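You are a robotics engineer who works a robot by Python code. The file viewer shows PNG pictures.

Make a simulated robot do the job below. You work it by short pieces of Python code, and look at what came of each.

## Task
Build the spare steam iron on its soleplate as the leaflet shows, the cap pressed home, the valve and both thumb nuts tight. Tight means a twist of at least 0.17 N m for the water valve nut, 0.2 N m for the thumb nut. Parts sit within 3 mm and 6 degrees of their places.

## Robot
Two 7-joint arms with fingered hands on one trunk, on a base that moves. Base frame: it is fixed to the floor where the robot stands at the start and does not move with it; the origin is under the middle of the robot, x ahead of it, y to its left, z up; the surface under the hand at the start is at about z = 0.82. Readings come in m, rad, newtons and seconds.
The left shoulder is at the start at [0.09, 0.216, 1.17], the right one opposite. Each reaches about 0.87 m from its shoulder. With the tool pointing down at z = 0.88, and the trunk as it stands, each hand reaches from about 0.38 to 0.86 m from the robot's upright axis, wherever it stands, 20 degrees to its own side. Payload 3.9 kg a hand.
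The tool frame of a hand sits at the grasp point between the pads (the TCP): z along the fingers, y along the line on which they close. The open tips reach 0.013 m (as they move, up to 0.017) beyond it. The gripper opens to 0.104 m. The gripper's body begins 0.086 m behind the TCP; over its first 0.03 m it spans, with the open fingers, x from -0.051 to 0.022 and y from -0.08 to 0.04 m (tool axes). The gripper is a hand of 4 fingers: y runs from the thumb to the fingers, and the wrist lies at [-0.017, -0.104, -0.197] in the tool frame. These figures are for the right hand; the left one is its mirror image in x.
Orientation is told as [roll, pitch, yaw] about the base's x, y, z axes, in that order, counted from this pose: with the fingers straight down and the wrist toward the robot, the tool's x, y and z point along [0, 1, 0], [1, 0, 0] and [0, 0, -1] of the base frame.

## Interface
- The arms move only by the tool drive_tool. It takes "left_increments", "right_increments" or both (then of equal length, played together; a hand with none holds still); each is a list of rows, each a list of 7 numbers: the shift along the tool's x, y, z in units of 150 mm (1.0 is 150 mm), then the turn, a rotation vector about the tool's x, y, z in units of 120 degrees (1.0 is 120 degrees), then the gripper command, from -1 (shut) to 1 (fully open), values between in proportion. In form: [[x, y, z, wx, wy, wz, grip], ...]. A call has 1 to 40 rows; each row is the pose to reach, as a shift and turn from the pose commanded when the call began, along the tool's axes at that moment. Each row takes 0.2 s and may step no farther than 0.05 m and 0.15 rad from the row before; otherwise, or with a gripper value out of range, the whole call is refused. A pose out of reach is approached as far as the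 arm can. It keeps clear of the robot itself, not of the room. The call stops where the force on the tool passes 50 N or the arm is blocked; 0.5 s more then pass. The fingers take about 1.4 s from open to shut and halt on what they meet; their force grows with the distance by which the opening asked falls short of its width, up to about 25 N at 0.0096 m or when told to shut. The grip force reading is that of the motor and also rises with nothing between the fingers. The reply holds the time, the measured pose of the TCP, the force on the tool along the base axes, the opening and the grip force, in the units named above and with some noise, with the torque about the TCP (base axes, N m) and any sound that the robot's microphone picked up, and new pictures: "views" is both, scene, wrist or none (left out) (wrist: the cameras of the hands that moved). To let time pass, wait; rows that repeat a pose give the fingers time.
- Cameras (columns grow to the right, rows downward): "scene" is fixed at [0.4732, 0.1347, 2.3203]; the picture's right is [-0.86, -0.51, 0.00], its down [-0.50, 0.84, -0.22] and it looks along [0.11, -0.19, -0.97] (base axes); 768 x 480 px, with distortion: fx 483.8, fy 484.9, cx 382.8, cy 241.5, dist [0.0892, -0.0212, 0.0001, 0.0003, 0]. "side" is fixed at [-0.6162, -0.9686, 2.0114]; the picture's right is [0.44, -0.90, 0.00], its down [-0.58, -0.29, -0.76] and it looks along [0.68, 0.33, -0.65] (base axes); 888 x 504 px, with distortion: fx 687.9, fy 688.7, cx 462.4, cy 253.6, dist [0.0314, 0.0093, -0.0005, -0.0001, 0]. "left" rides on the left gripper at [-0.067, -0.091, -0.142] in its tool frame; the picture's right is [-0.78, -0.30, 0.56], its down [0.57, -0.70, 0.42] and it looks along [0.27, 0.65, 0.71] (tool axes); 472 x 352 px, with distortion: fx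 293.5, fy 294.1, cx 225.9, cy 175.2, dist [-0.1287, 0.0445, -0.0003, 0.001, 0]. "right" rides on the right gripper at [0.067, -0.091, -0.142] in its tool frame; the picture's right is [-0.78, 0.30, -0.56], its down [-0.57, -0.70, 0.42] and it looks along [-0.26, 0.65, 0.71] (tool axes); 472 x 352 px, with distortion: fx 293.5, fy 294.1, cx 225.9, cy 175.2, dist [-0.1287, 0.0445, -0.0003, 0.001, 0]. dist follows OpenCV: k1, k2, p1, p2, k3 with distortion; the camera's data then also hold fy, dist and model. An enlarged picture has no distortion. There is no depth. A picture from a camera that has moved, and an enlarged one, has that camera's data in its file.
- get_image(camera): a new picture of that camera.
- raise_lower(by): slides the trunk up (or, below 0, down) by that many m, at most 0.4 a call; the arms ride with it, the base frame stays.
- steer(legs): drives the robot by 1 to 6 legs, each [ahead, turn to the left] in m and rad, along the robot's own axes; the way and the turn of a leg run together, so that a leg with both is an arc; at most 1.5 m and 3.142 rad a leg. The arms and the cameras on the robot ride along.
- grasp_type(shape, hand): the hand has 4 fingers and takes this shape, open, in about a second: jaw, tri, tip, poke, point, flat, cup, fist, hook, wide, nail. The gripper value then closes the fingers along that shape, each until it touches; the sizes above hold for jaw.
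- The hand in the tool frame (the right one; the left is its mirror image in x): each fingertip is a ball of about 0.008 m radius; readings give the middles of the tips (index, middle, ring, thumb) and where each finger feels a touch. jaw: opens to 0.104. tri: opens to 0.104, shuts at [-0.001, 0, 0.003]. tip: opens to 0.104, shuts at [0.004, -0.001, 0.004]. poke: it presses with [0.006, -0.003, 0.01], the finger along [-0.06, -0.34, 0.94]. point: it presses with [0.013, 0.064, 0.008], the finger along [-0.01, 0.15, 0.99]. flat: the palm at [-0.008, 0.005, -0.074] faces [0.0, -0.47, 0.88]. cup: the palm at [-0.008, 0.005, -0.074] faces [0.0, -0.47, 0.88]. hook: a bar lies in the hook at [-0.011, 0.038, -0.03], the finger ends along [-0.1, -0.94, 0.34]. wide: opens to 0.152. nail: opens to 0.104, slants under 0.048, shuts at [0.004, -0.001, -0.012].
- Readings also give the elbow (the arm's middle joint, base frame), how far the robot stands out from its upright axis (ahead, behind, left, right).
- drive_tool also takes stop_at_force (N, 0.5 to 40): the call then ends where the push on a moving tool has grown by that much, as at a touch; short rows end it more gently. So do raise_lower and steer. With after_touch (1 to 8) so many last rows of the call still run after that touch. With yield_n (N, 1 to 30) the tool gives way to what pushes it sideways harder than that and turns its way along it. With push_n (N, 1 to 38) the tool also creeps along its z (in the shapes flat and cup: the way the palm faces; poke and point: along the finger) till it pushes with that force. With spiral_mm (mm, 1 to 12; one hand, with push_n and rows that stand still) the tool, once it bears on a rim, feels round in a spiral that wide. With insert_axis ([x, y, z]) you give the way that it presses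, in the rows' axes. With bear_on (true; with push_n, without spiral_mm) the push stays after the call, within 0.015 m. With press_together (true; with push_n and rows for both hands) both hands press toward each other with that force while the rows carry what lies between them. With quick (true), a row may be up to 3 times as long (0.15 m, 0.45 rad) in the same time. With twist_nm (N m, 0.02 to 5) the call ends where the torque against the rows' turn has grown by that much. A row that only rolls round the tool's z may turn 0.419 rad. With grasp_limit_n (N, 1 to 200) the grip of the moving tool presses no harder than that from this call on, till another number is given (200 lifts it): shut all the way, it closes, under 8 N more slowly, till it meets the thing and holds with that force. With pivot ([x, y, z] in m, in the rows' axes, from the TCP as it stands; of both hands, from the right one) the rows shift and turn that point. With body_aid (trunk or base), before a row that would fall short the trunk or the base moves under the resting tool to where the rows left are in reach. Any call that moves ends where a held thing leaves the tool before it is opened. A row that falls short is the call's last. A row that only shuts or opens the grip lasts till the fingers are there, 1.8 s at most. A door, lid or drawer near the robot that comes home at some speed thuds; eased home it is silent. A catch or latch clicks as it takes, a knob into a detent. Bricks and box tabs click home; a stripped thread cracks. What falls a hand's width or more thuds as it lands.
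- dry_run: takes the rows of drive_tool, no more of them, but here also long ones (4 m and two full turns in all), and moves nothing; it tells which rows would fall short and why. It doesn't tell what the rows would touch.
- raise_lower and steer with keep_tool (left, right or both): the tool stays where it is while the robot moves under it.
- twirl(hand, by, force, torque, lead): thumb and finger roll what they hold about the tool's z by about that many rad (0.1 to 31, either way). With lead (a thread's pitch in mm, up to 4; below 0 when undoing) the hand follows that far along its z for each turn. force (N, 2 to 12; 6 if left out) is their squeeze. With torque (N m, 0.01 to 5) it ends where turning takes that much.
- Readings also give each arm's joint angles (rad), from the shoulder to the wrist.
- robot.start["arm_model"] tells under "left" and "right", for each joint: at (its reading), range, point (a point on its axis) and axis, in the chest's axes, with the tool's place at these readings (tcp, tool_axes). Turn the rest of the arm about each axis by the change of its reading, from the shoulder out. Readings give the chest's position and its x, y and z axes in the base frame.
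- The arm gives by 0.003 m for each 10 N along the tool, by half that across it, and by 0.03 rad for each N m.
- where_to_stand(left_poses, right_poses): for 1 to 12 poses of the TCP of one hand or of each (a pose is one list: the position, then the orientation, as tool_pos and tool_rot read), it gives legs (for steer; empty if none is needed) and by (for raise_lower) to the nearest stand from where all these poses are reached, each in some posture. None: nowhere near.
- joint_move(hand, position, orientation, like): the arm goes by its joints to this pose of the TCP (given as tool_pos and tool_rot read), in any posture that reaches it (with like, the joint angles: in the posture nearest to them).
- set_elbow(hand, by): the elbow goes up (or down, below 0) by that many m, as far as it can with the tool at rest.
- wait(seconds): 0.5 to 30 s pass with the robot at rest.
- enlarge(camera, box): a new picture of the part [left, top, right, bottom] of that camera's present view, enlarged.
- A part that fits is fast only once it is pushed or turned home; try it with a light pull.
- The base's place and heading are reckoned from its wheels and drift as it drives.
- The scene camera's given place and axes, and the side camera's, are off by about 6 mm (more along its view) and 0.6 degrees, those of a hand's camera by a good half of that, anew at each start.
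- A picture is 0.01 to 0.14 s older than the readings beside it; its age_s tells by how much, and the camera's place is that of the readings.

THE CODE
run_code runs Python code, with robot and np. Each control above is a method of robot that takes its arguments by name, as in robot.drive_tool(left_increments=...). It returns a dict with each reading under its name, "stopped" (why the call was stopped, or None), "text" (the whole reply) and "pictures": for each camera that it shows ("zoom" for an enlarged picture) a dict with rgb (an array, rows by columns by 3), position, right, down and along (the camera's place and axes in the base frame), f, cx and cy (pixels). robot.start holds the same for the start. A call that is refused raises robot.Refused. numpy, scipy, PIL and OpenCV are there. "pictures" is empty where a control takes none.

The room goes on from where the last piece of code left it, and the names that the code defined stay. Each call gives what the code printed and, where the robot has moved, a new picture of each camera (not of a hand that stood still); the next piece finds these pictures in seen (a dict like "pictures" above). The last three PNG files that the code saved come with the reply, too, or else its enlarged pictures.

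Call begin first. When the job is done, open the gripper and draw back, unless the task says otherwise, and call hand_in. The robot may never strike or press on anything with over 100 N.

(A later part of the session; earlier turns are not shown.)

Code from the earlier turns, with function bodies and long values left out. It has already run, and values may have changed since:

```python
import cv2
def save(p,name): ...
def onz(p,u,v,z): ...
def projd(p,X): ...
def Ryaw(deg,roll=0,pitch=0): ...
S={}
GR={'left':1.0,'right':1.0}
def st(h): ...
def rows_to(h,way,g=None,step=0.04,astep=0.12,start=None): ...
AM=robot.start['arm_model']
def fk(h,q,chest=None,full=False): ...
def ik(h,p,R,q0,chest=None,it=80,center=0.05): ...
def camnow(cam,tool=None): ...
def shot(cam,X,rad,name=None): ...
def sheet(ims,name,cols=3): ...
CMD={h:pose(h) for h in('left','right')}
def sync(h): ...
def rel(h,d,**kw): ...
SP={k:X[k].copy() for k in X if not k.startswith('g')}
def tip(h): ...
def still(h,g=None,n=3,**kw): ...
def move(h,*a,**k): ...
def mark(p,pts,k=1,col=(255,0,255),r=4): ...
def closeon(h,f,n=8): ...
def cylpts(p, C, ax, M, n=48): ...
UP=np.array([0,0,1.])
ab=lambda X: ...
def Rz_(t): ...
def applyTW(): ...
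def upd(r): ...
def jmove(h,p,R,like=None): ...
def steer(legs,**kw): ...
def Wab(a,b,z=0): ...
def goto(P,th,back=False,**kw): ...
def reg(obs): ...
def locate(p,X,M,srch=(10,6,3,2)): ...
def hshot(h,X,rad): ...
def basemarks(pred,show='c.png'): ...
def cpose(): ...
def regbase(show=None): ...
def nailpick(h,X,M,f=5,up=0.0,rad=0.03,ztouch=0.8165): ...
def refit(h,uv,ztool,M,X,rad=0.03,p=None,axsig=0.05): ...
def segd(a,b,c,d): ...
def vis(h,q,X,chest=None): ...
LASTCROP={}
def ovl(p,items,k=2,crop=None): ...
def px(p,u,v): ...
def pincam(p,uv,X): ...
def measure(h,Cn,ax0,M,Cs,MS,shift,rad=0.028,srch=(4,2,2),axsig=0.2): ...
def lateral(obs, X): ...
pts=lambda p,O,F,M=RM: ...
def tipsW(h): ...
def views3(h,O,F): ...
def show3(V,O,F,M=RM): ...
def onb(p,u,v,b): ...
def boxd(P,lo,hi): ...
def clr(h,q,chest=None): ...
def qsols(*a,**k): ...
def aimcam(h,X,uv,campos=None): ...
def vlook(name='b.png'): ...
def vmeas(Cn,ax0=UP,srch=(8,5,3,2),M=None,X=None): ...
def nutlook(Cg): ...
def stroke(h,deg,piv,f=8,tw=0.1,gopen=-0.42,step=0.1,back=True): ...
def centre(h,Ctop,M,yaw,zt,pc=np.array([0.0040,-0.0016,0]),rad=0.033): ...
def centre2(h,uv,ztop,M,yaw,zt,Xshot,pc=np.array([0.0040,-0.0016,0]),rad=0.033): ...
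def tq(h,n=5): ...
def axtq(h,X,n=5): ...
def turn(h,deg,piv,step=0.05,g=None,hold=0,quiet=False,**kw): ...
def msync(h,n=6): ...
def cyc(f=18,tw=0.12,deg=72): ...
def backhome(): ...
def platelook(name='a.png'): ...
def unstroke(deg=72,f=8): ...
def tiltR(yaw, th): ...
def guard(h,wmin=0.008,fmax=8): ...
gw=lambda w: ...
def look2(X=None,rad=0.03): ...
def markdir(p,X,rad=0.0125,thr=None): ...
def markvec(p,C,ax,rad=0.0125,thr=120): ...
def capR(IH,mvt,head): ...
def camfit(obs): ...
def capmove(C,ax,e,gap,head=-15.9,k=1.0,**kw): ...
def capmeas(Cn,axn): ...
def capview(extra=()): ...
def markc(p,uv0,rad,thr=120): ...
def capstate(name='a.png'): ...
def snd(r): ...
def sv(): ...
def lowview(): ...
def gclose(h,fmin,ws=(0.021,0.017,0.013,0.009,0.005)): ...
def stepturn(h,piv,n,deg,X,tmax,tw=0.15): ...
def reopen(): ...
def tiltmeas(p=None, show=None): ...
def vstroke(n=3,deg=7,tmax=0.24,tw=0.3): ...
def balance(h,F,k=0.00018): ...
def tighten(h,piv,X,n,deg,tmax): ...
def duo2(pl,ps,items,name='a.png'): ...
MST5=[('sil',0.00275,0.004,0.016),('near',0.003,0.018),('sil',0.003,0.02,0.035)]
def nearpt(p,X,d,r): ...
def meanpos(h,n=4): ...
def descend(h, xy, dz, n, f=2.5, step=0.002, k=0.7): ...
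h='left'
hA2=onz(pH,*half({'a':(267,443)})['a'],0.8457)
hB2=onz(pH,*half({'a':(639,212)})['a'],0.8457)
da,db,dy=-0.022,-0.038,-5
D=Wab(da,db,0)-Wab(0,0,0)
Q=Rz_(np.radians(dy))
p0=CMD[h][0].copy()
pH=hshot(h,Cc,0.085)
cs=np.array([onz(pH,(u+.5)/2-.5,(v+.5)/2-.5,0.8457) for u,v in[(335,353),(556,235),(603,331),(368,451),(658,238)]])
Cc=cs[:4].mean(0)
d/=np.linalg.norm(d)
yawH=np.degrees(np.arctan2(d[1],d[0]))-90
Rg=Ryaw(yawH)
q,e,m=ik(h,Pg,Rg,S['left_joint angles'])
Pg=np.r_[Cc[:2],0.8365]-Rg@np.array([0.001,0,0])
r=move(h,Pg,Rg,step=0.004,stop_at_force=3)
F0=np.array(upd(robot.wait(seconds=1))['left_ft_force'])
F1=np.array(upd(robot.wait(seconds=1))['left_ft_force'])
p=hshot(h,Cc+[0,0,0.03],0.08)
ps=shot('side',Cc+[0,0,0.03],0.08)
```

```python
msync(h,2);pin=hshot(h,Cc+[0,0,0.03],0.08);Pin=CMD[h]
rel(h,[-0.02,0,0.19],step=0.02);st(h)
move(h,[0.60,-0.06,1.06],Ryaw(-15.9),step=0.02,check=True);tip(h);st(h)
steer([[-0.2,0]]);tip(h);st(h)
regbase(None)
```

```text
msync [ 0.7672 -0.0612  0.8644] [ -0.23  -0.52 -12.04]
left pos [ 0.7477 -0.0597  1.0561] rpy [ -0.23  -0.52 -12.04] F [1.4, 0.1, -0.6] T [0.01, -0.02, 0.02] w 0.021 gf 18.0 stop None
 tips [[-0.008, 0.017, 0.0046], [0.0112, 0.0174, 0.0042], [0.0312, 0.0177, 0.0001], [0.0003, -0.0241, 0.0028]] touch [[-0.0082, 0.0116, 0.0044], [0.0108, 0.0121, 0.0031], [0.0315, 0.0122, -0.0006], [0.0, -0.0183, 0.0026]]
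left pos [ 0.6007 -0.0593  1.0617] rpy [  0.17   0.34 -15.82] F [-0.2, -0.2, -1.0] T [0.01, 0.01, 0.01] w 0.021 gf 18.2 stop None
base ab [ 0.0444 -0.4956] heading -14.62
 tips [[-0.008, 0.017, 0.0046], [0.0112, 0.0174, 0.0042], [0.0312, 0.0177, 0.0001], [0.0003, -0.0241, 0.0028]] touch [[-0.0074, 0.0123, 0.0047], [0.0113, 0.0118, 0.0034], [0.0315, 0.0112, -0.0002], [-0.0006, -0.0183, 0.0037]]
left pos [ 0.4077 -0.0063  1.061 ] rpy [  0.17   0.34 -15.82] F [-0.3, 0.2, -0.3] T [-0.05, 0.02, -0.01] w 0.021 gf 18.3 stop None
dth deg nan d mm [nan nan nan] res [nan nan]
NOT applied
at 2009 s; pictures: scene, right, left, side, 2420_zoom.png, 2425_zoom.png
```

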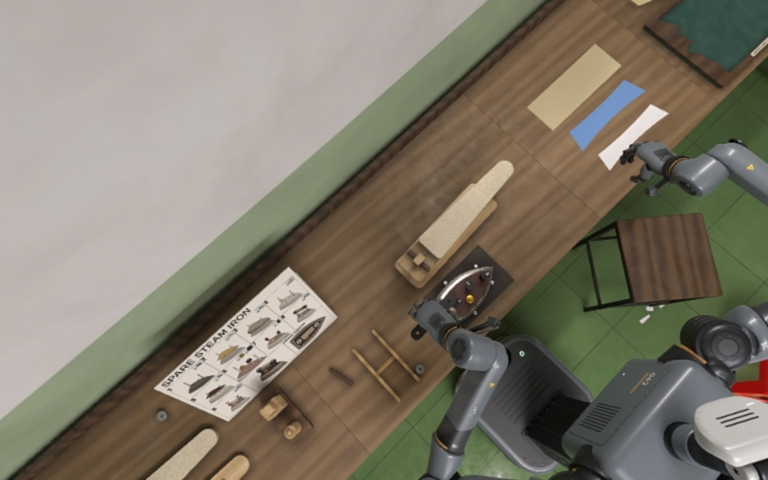

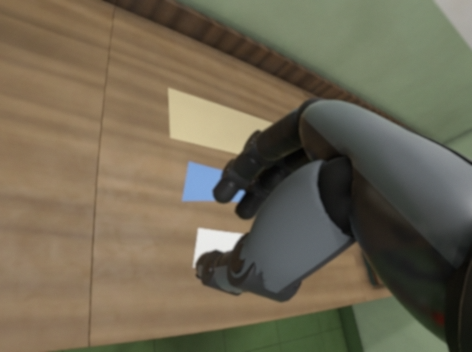

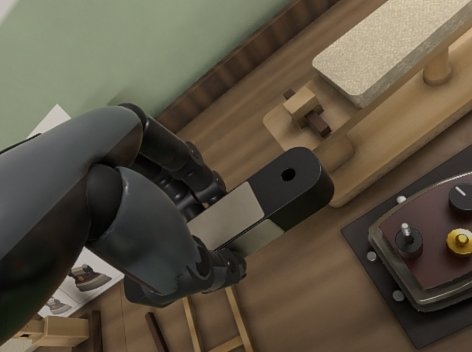

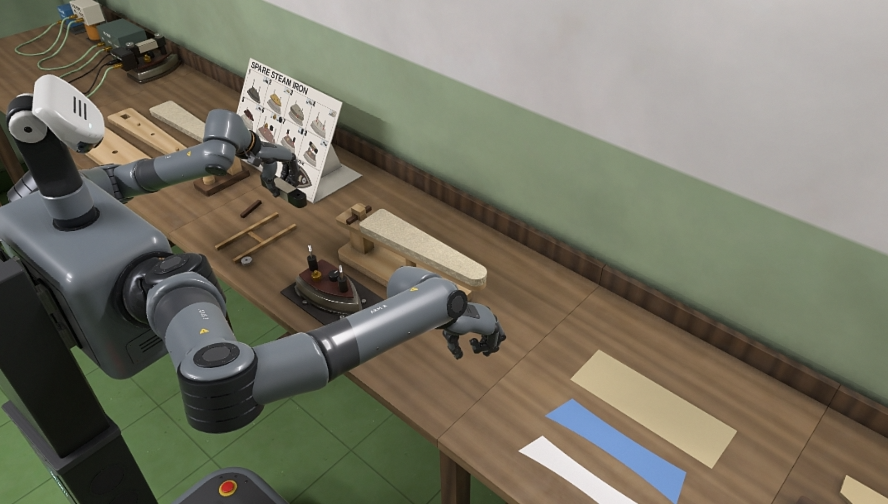

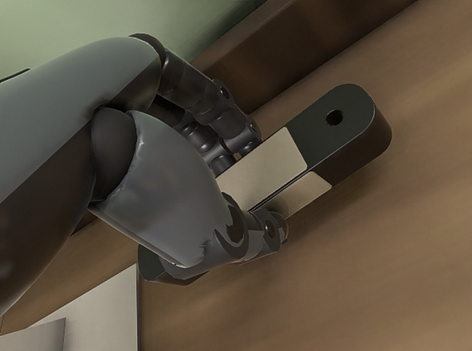

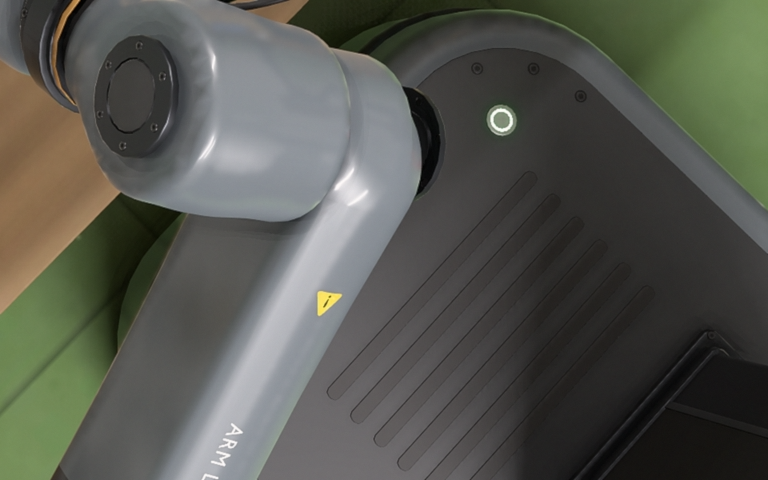

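```python
msync(h,2)
Mid=(SP['R']+SP['F'])/2;Rp=Ryaw(-15.9)
move(h,np.r_[Mid[:2],1.0]-Rp@np.array([0.001,-0.003,0]),Rp,via=[(np.r_[Mid[:2]+[0.01,0.01],1.04],Rp)],step=0.02,check=True);msync(h,2);tip(h)
HP=dict(L=0.140,W=0.028,r=0.011,H=0.025,bl=0.069,bw=0.0265)
def hmodel(P=HP):
    L,W,r,H=P['L'],P['W'],P['r'],P['H'];o=[];N=[]
    for sx,sy,t0 in[(1,1,0),(-1,1,90),(-1,-1,180),(1,-1,270)]:
        for t in np.radians(t0+np.linspace(0,90,8)):
            n=np.array([np.cos(t),np.sin(t),0]);o.append(np.array([sx*(L/2-r),sy*(W/2-r),0])+r*n);N.append(n)
    for sy in(1,-1):
        for x in np.linspace(-L/2+r+0.003,L/2-r-0.003,30):o.append([x,sy*W/2,0]);N.append([0,sy,0])
    o=np.array(o,float);N=np.array(N,float);T=np.c_[-N[:,1],N[:,0],0*N[:,0]]
    t=np.linspace(0,2*np.pi,17)[:-1];c=np.c_[np.cos(t),np.sin(t),0*t];hp=np.vstack([c*0.0037+[s*0.056,0,0] for s in(1,-1)]);ht=np.tile(np.c_[-c[:,1],c[:,0],0*t],(2,1))
    bp=[];bt=[]
    for s in(1,-1):
        for y in np.linspace(-0.011,0.011,8):bp.append([s*P['bl']/2,y,0]);bt.append([0,1,0])
        for z in np.linspace(-0.003,-0.022,8):bp.append([s*P['bl']/2,-W/2,z]);bt.append([0,0,1])
    return o,N,T,hp,ht,np.array(bp,float),np.array(bt,float)
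def hpts(p,O,F,P=HP):
    o,N,T,hp,ht,bp,bt=hmodel(P);v=F.T@(p['position']-O);vis_=((v-o)*N).sum(1)>0.01
    top=~vis_|(np.abs(o[:,0])>0.04) if v[2]>0 else vis_
    Ps=[o[top],o[vis_]-[0,0,P['H']],bp];Ts=[T[top],T[vis_],bt]
    if v[2]>0.02:Ps.append(hp);Ts.append(ht)
    return np.vstack(Ps)@F.T+O,np.vstack(Ts)@F.T
def dots(p,Xs,k=2,crop=None,c0=None):
    im=cv2.resize(p['rgb'],None,fx=k,fy=k,interpolation=cv2.INTER_CUBIC)
    for j,X in enumerate(Xs):
        for u,v in projd(p,X):cv2.circle(im,(int(round(((u+.5)*k-.5)*16)),int(round(((v+.5)*k-.5)*16))),18,[(255,0,255),(0,255,0),(0,255,255)][j%3],-1,cv2.LINE_AA,4)
    LASTCROP[p['cam']]=(0,0,k);return im
def studpts(p):return np.vstack([cylpts(p,SP[k],UP,MST5+[('full',0.002,0)],16)[0] for k in'RF'])
O=CMD[h][0]+CMD[h][1]@np.array([0.001,-0.003,-0.0102]);Fh=np.c_[-CMD[h][1][:,0],CMD[h][1][:,1],-CMD[h][1][:,2]]
pl=hshot(h,Mid+[0,0,0.02],0.10);ps=shot('side',Mid+[0,0,0.02],0.07)
save(dots(pl,[hpts(pl,O,Fh)[0],studpts(pl)],3),'a.png');save(dots(ps,[hpts(ps,O,Fh)[0],studpts(ps)],2),'b.png')
```

```text
msync [ 0.4066 -0.0063  1.0627] [  0.23   0.43 -15.73]
msync [ 0.3414 -0.1502  0.9981] [ -0.11   0.   -15.76]
 tips [[-0.0082, 0.0166, 0.0037], [0.0108, 0.017, 0.0036], [0.0312, 0.0177, 0.0001], [0.0003, -0.0241, 0.0028]] touch [[-0.0079, 0.0123, 0.0036], [0.0103, 0.0117, 0.0033], [0.031, 0.0115, -0.0007], [0.0006, -0.0182, 0.0025]]
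at 2013 s; pictures: scene, left, side, a.png, b.png
```

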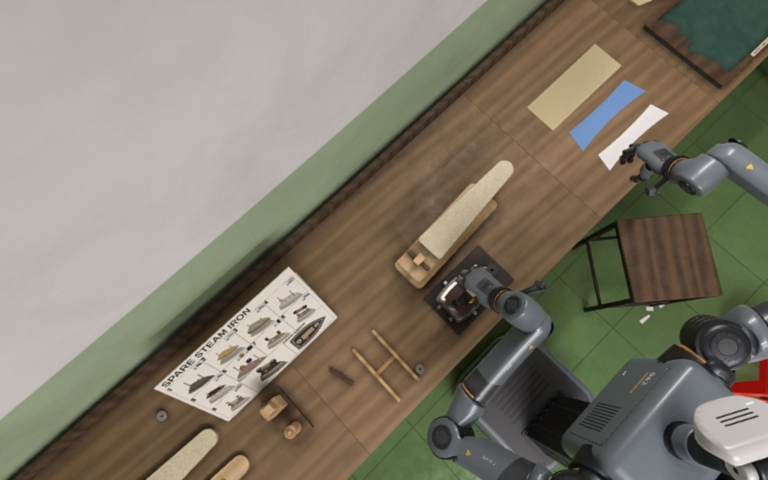

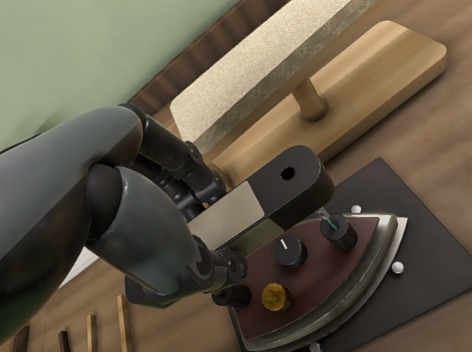

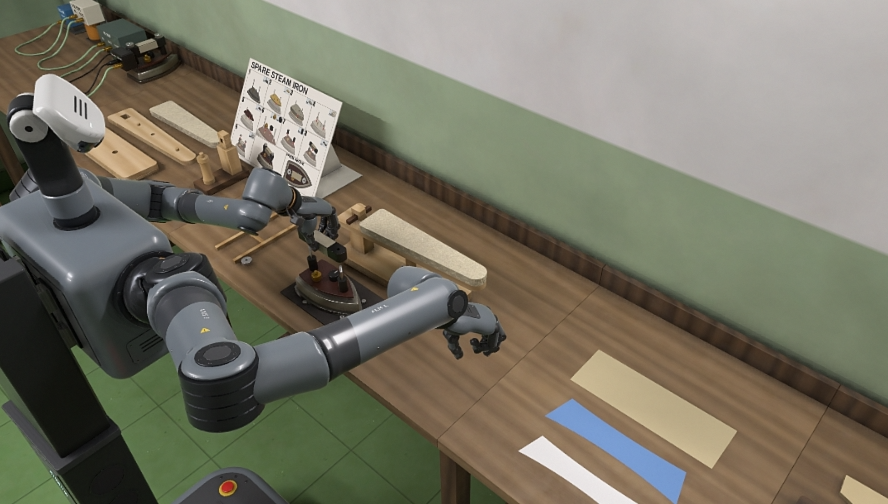

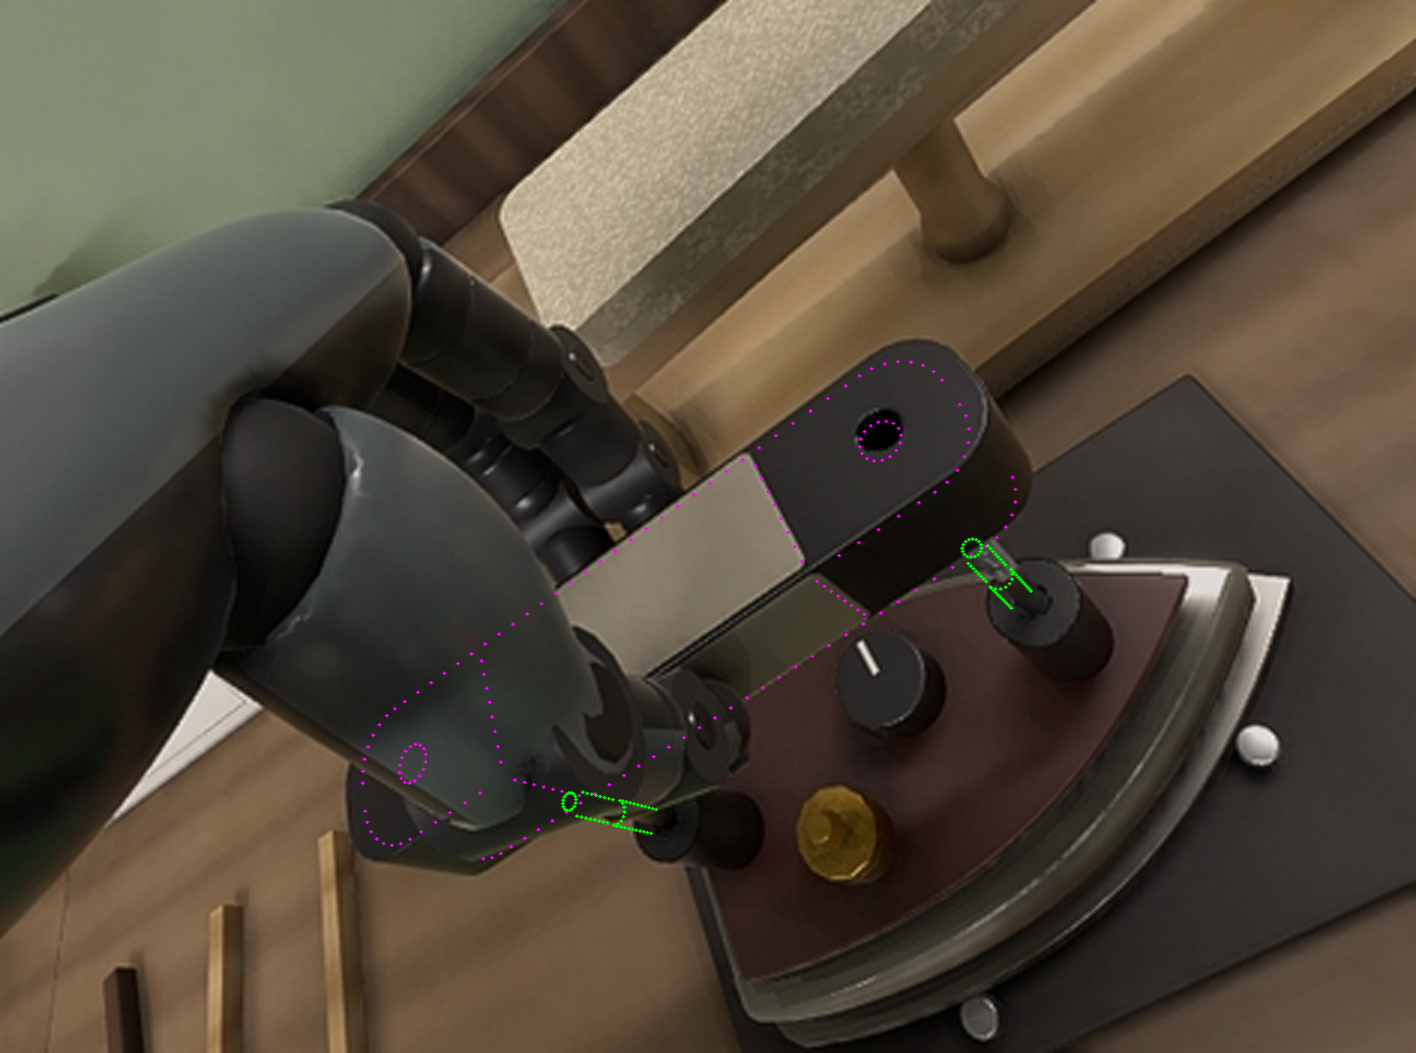

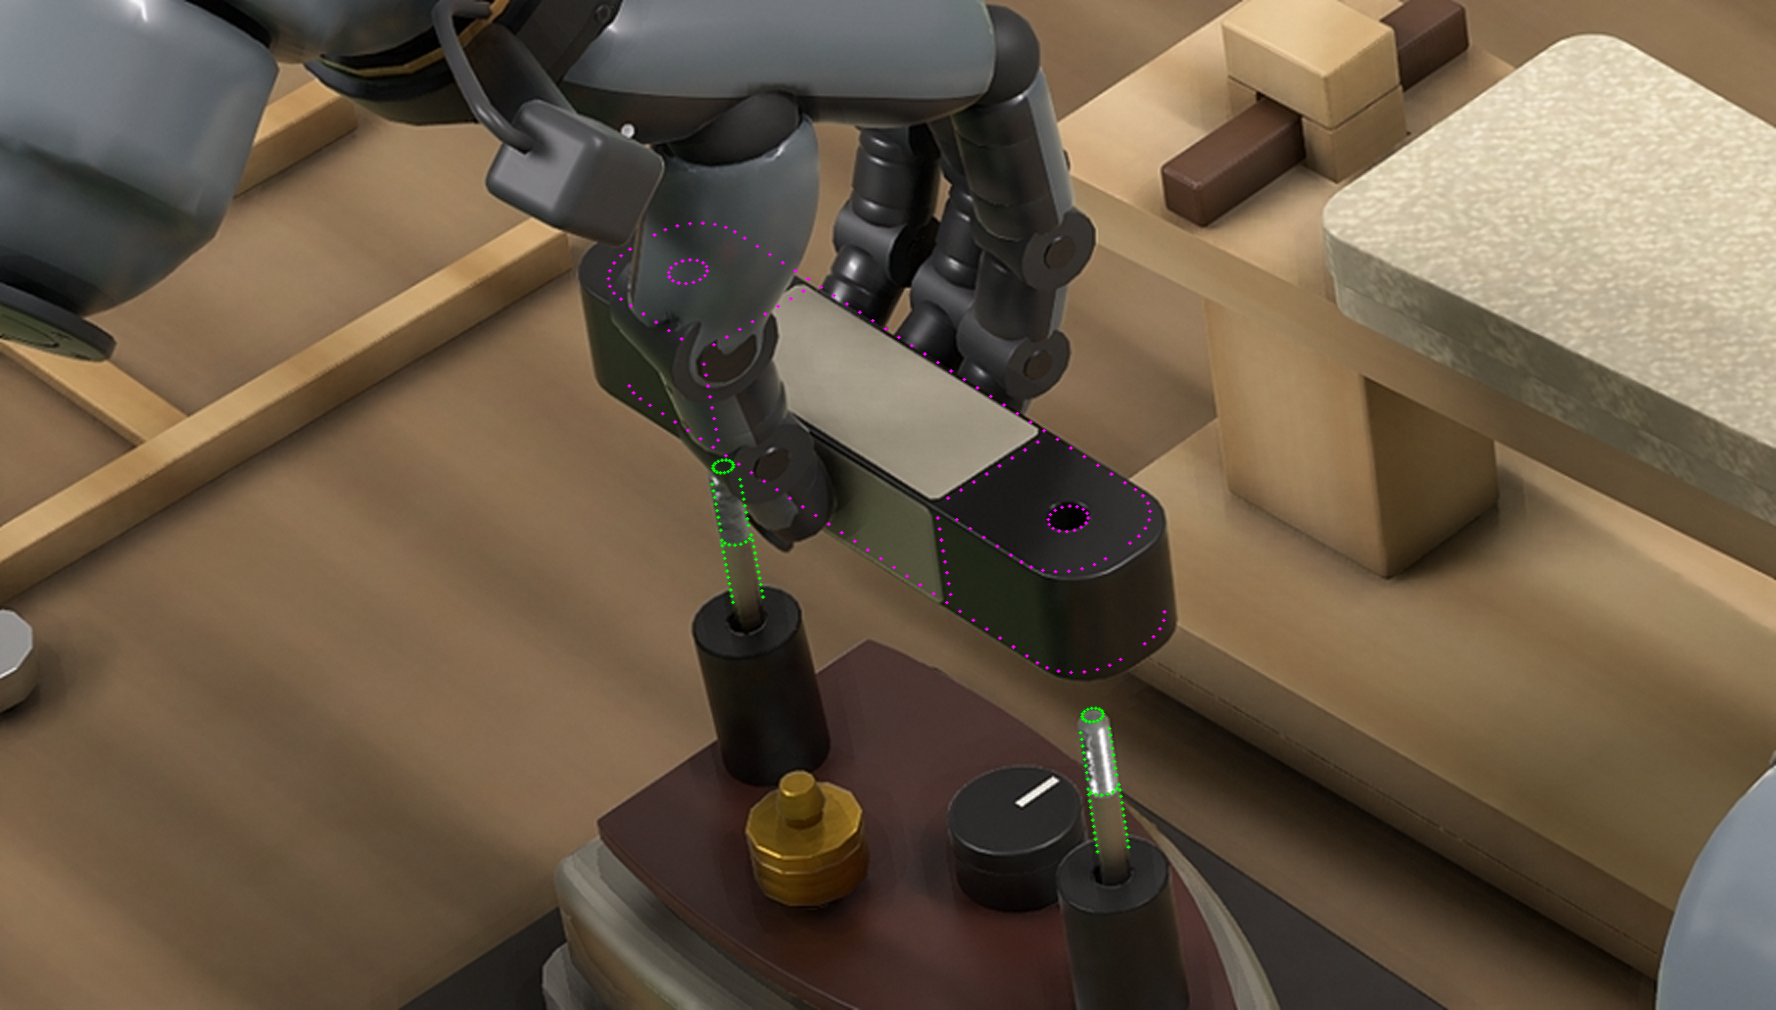

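```python
PR2=Wab(0.24,0.02,0.98);RR2=tiltR(56,56)
for q,m,el in qsols('right',PR2,RR2,n=20):print(q.round(2),round(m,2),el.round(2),clr('right',q),vis('right',q,SP['F']),vis('right',q,SP['R']))
print(S['right_joint angles'],AM['right']['range'])
c=camnow('right',(PR2,RR2));print(c['position'],ab(c['position']),projd(c,np.array([SP['R'],SP['F']])))
sync('right')
rows=rows_to('right',[(Wab(0.40,-0.02,1.08),tiltR(10,30)),(Wab(0.32,0.0,1.05),tiltR(56,56)),(PR2,RR2)],None,0.04,0.12,start=CMD['right']);print(len(rows),robot.dry_run(right_increments=rows)['text'])
```

```text
[ 0.15  1.12 -0.63  1.55 -0.12  1.01  1.02] 0.96 [-0.13 -0.49  1.11] {'board': 0.091, 'studs': 0.249, 'table': 0.079, 'leaflet': 0.688, 'rail': 0.461, 'wall': 0.471} [np.float64(0.204), np.float64(0.21), np.float64(0.201), np.float64(0.154)] [np.float64(0.199), np.float64(0.265), np.float64(0.273), np.float64(0.228)]
[ 0.52  1.38 -1.23  1.68  0.39  1.01  0.67] 0.84 [-0.1  -0.52  1.19] {'board': 0.091, 'studs': 0.249, 'table': 0.094, 'leaflet': 0.688, 'rail': 0.461, 'wall': 0.471} [np.float64(0.153), np.float64(0.173), np.float64(0.201), np.float64(0.154)] [np.float64(0.163), np.float64(0.213), np.float64(0.273), np.float64(0.228)]
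[ 0.04  0.41  0.27  1.75  1.98 -1.39 -1.26] 0.61 [-0.12 -0.37  0.98] {'board': 0.091, 'studs': 0.249, 'table': 0.127, 'leaflet': 0.688, 'rail': 0.461, 'wall': 0.471} [np.float64(0.243), np.float64(0.211), np.float64(0.201), np.float64(0.154)] [np.float64(0.219), np.float64(0.271), np.float64(0.273), np.float64(0.228)]
[ 0.95  1.42 -1.49  1.51 -2.65 -1.11 -2.29] 0.21 [-0.05 -0.52  1.24] {'board': 0.091, 'studs': 0.249, 'table': 0.129, 'leaflet': 0.688, 'rail': 0.452, 'wall': 0.446} [np.float64(0.1), np.float64(0.114), np.float64(0.201), np.float64(0.154)] [np.float64(0.121), np.float64(0.16), np.float64(0.273), np.float64(0.228)]
[1.58, 2.313, -1.812, 1.957, -1.702, 0.808, -2.553] [[-1.15192, 2.96706], [-0.40143, 2.56563], [-2.56563, 2.56563], [0.03491, 2.51327], [-2.86234, 2.86234], [-2.00713, 2.00713], [-3.00197, 3.00197]]
[ 0.1583 -0.4339  0.9807] [ 0.3801 -0.0976] [[105.0212 164.5286]
 [125.9682 186.2211]]
21 right hand would fall short: row 5, 6, 7, 8, 9, 10, 11, 12, 13, 14, 15, 16, 17, 18, 19, 20, 21 (row 5: joint 7 at its end (1 is at the shoulder); short by 0.015 m and 0.105 rad; another posture of the arm reaches the last pose; with body_aid the robot looks for a place from which the rows are in reach)
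right fingertips at the last pose, as now bent (base frame): [[0.306, -0.327, 0.998], [0.323, -0.339, 0.998], [0.3, -0.404, 1.004], [0.297, -0.357, 0.957]]
at 2013 s; pictures: scene, side
```

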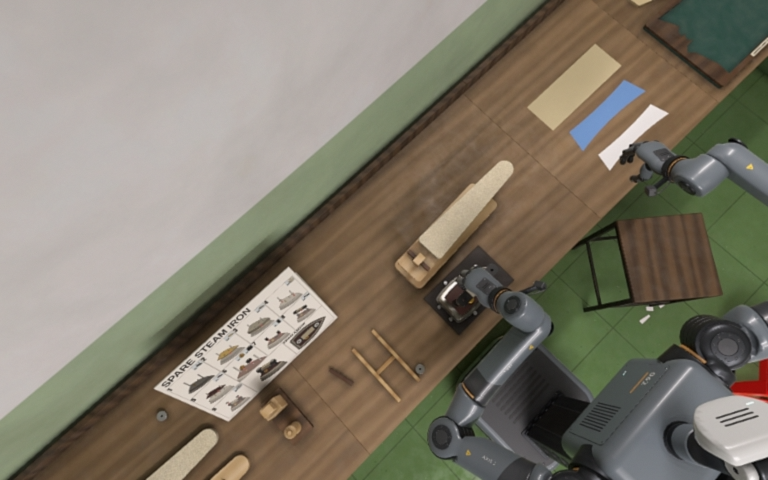

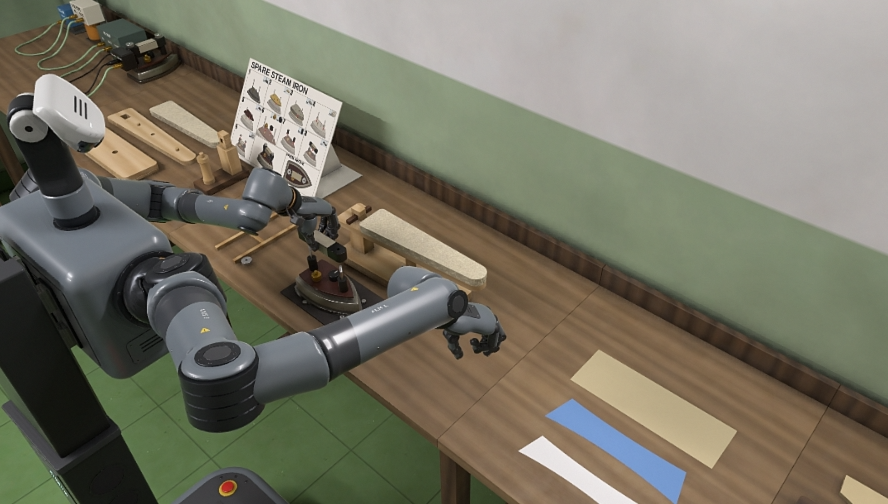

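```python
rel('left',[0,0,0.04],step=0.01)
Pj=Wab(0.50,-0.05,1.15);Rj=tiltR(10,40)
qn,e,m=ik('right',Pj,Rj,[0.3,1.2,-0.7,1.6,0,1.0,0.7]);print(qn.round(2),e,m)
q0=np.array(S['right_joint angles'])
for t in np.linspace(0,1,9):
    q=q0+(qn-q0)*t;p,R=fk('right',q);print(ab(p).round(2),p[2].round(2),min(clr('right',q).values()))
```

```text
[-0.6   0.94  0.77  1.85 -0.95  0.89  2.08] 2.8504076612447034e-16 0.5554788332785748
[ 0.56 -0.06] 1.06 0.3
[ 0.49 -0.  ] 1.08 0.287
[0.4  0.05] 1.09 0.257
[0.33 0.07] 1.09 0.235
[0.28 0.08] 1.1 0.23
[0.28 0.08] 1.11 0.21
[0.33 0.06] 1.12 0.231
[0.4  0.02] 1.13 0.29
[ 0.5  -0.05] 1.15 0.322
at 2015 s; pictures: scene, left, side
```

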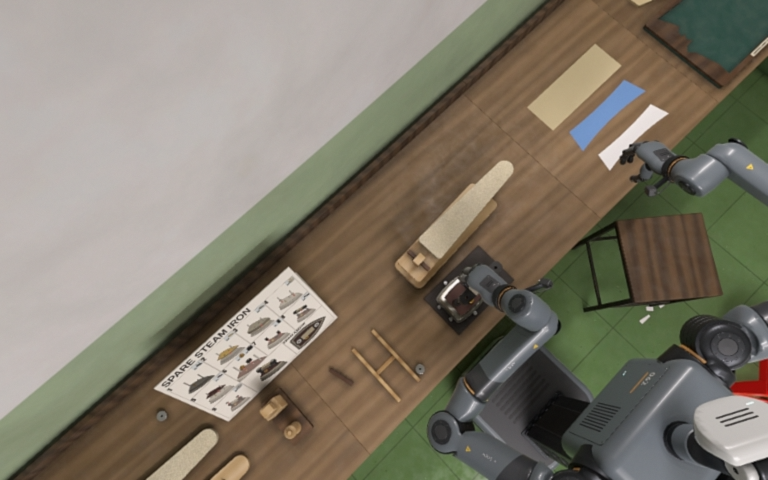

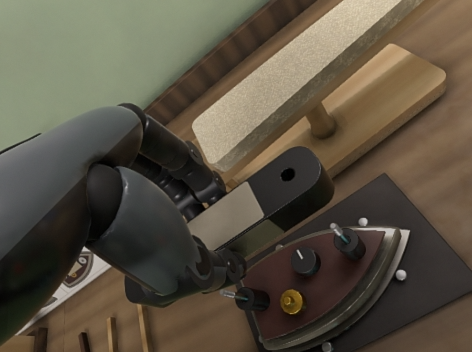

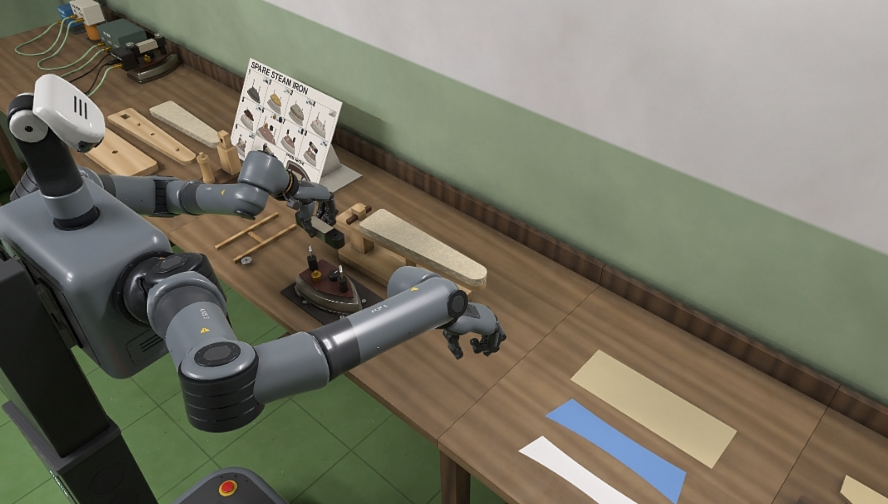

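```python
Pj=Wab(0.52,-0.02,1.15);Rj=tiltR(25,50)
qn,e,m=ik('right',Pj,Rj,[0.3,1.3,-0.9,1.5,0.2,1.0,0.7],center=0);print(qn.round(2),e,m)
ok=True
for t in np.linspace(0,1,9):
    q=q0+(qn-q0)*t;p,R=fk('right',q);print(ab(p).round(2),p[2].round(2),min(clr('right',q).values()));ok&=(ab(p)[0]>0.26 and p[2]>1.04)
assert ok and e<0.001
jmove('right',Pj,Rj,like=qn);st('right');print(S['right_joint angles']);msync('right',2)
move('right',PR2,RR2,via=[(Wab(0.32,0.0,1.05),tiltR(56,56))],check=True);msync('right',2);print(S['right_joint angles'],clr('right',S['right_joint angles']));st('left');tip('left')
```

```text
[-0.27  2.35 -0.8   1.81  1.18  1.41  0.62] 4.036273468198592e-16 0.2186497712534159
[ 0.56 -0.06] 1.06 0.3
[ 0.52 -0.08] 1.06 0.314
[ 0.5  -0.09] 1.07 0.332
[ 0.48 -0.08] 1.09 0.35
[ 0.48 -0.07] 1.1 0.349
[ 0.48 -0.06] 1.11 0.318
[ 0.49 -0.05] 1.12 0.305
[ 0.5  -0.03] 1.14 0.311
[ 0.52 -0.02] 1.15 0.3
right pos [ 0.1953 -0.5887  1.15  ] rpy [  0.11 -50.08  24.92] F [-0.1, 1.4, 1.0] T [-0.03, 0.0, 0.01] w 0.0333 gf 0.0 stop None
[-0.192, 2.314, -0.843, 1.806, 1.143, 1.377, 0.639]
msync [ 0.1959 -0.5895  1.1503] [ -0.06 -49.96  25.03]
msync [ 0.3107 -0.3298  0.9791] [  0.06 -55.92  55.97]
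[0.244, 1.229, -0.81, 1.599, 0.066, 0.995, 0.892] {'board': 0.091, 'studs': 0.248, 'table': 0.084, 'leaflet': 0.687, 'rail': 0.461, 'wall': 0.471}
left pos [ 0.3408 -0.1507  1.0402] rpy [ -0.11   0.11 -15.82] F [0.4, 0.1, -1.0] T [-0.02, -0.02, 0.03] w 0.0213 gf 18.0 stop None
 tips [[-0.0082, 0.0166, 0.0037], [0.0105, 0.0172, 0.0039], [0.0308, 0.0168, -0.0002], [-0.0003, -0.024, 0.0033]] touch [[-0.0078, 0.0119, 0.0039], [0.0109, 0.0118, 0.0051], [0.0309, 0.0105, -0.0001], [-0.0007, -0.0178, 0.0031]]
at 2022 s; pictures: scene, right, side
```

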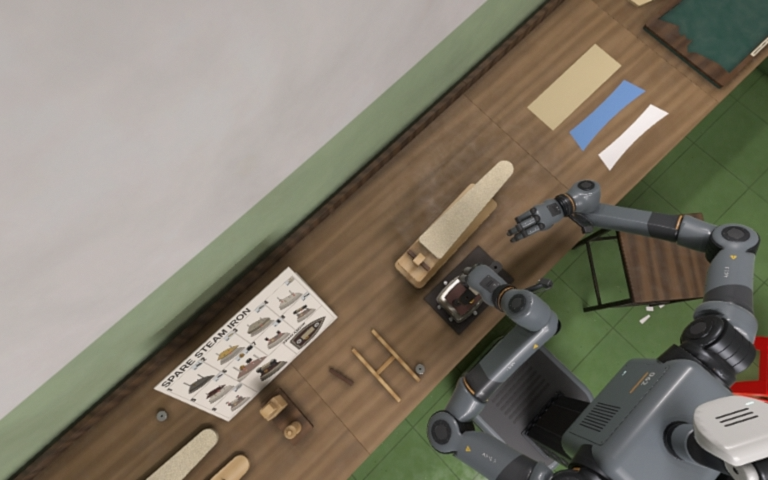

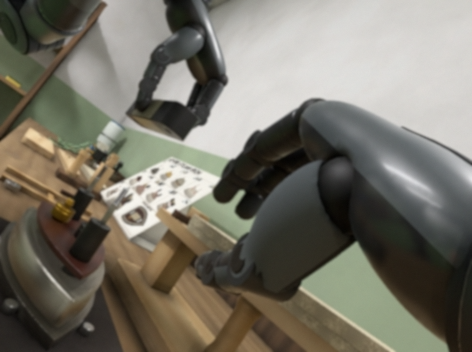

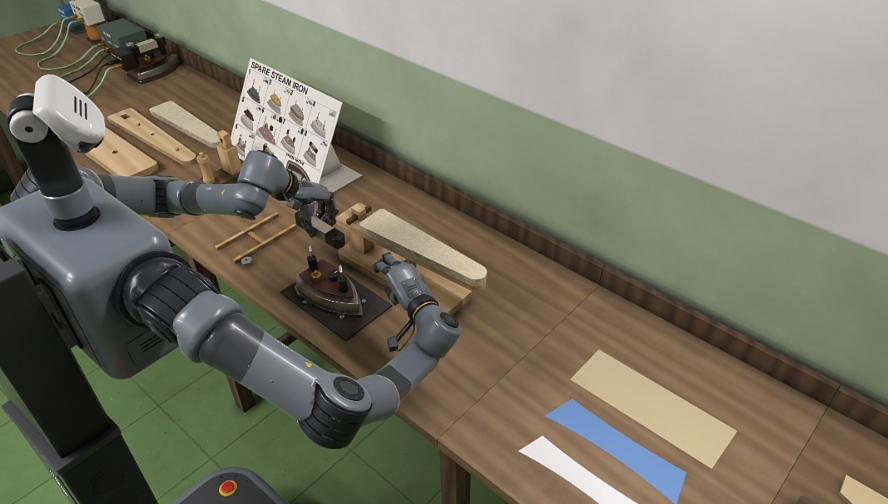

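```python
HP.update(L=0.148,W=0.029,r=0.011)
h='left';rel(h,[0,0,-0.037],step=0.008);msync(h,2)
inO=np.array([0.001,-0.003,-0.0102])
def hpose(): return CMD['left'][0]+CMD['left'][1]@inO, CMD['left'][1]@inF
inF=np.diag([-1.,1,-1])
O,Fh=hpose()
pl=hshot(h,Mid+[0,0,0.02],0.10);ps=shot('side',Mid+[0,0,0.02],0.07);pr=hshot('right',Mid+[0,0,0.005],0.06)
save(dots(pr,[hpts(pr,O,Fh)[0],studpts(pr)],3),'c.png')
save(dots(pl,[hpts(pl,O,Fh)[0],studpts(pl)],3),'a.png');save(dots(ps,[hpts(ps,O,Fh)[0],studpts(ps)],2),'b.png')
```

```text
msync [ 0.342  -0.1487  1.0036] [ -0.11   0.11 -15.76]
at 2024 s; pictures: scene, left, side, c.png, a.png, b.png
```

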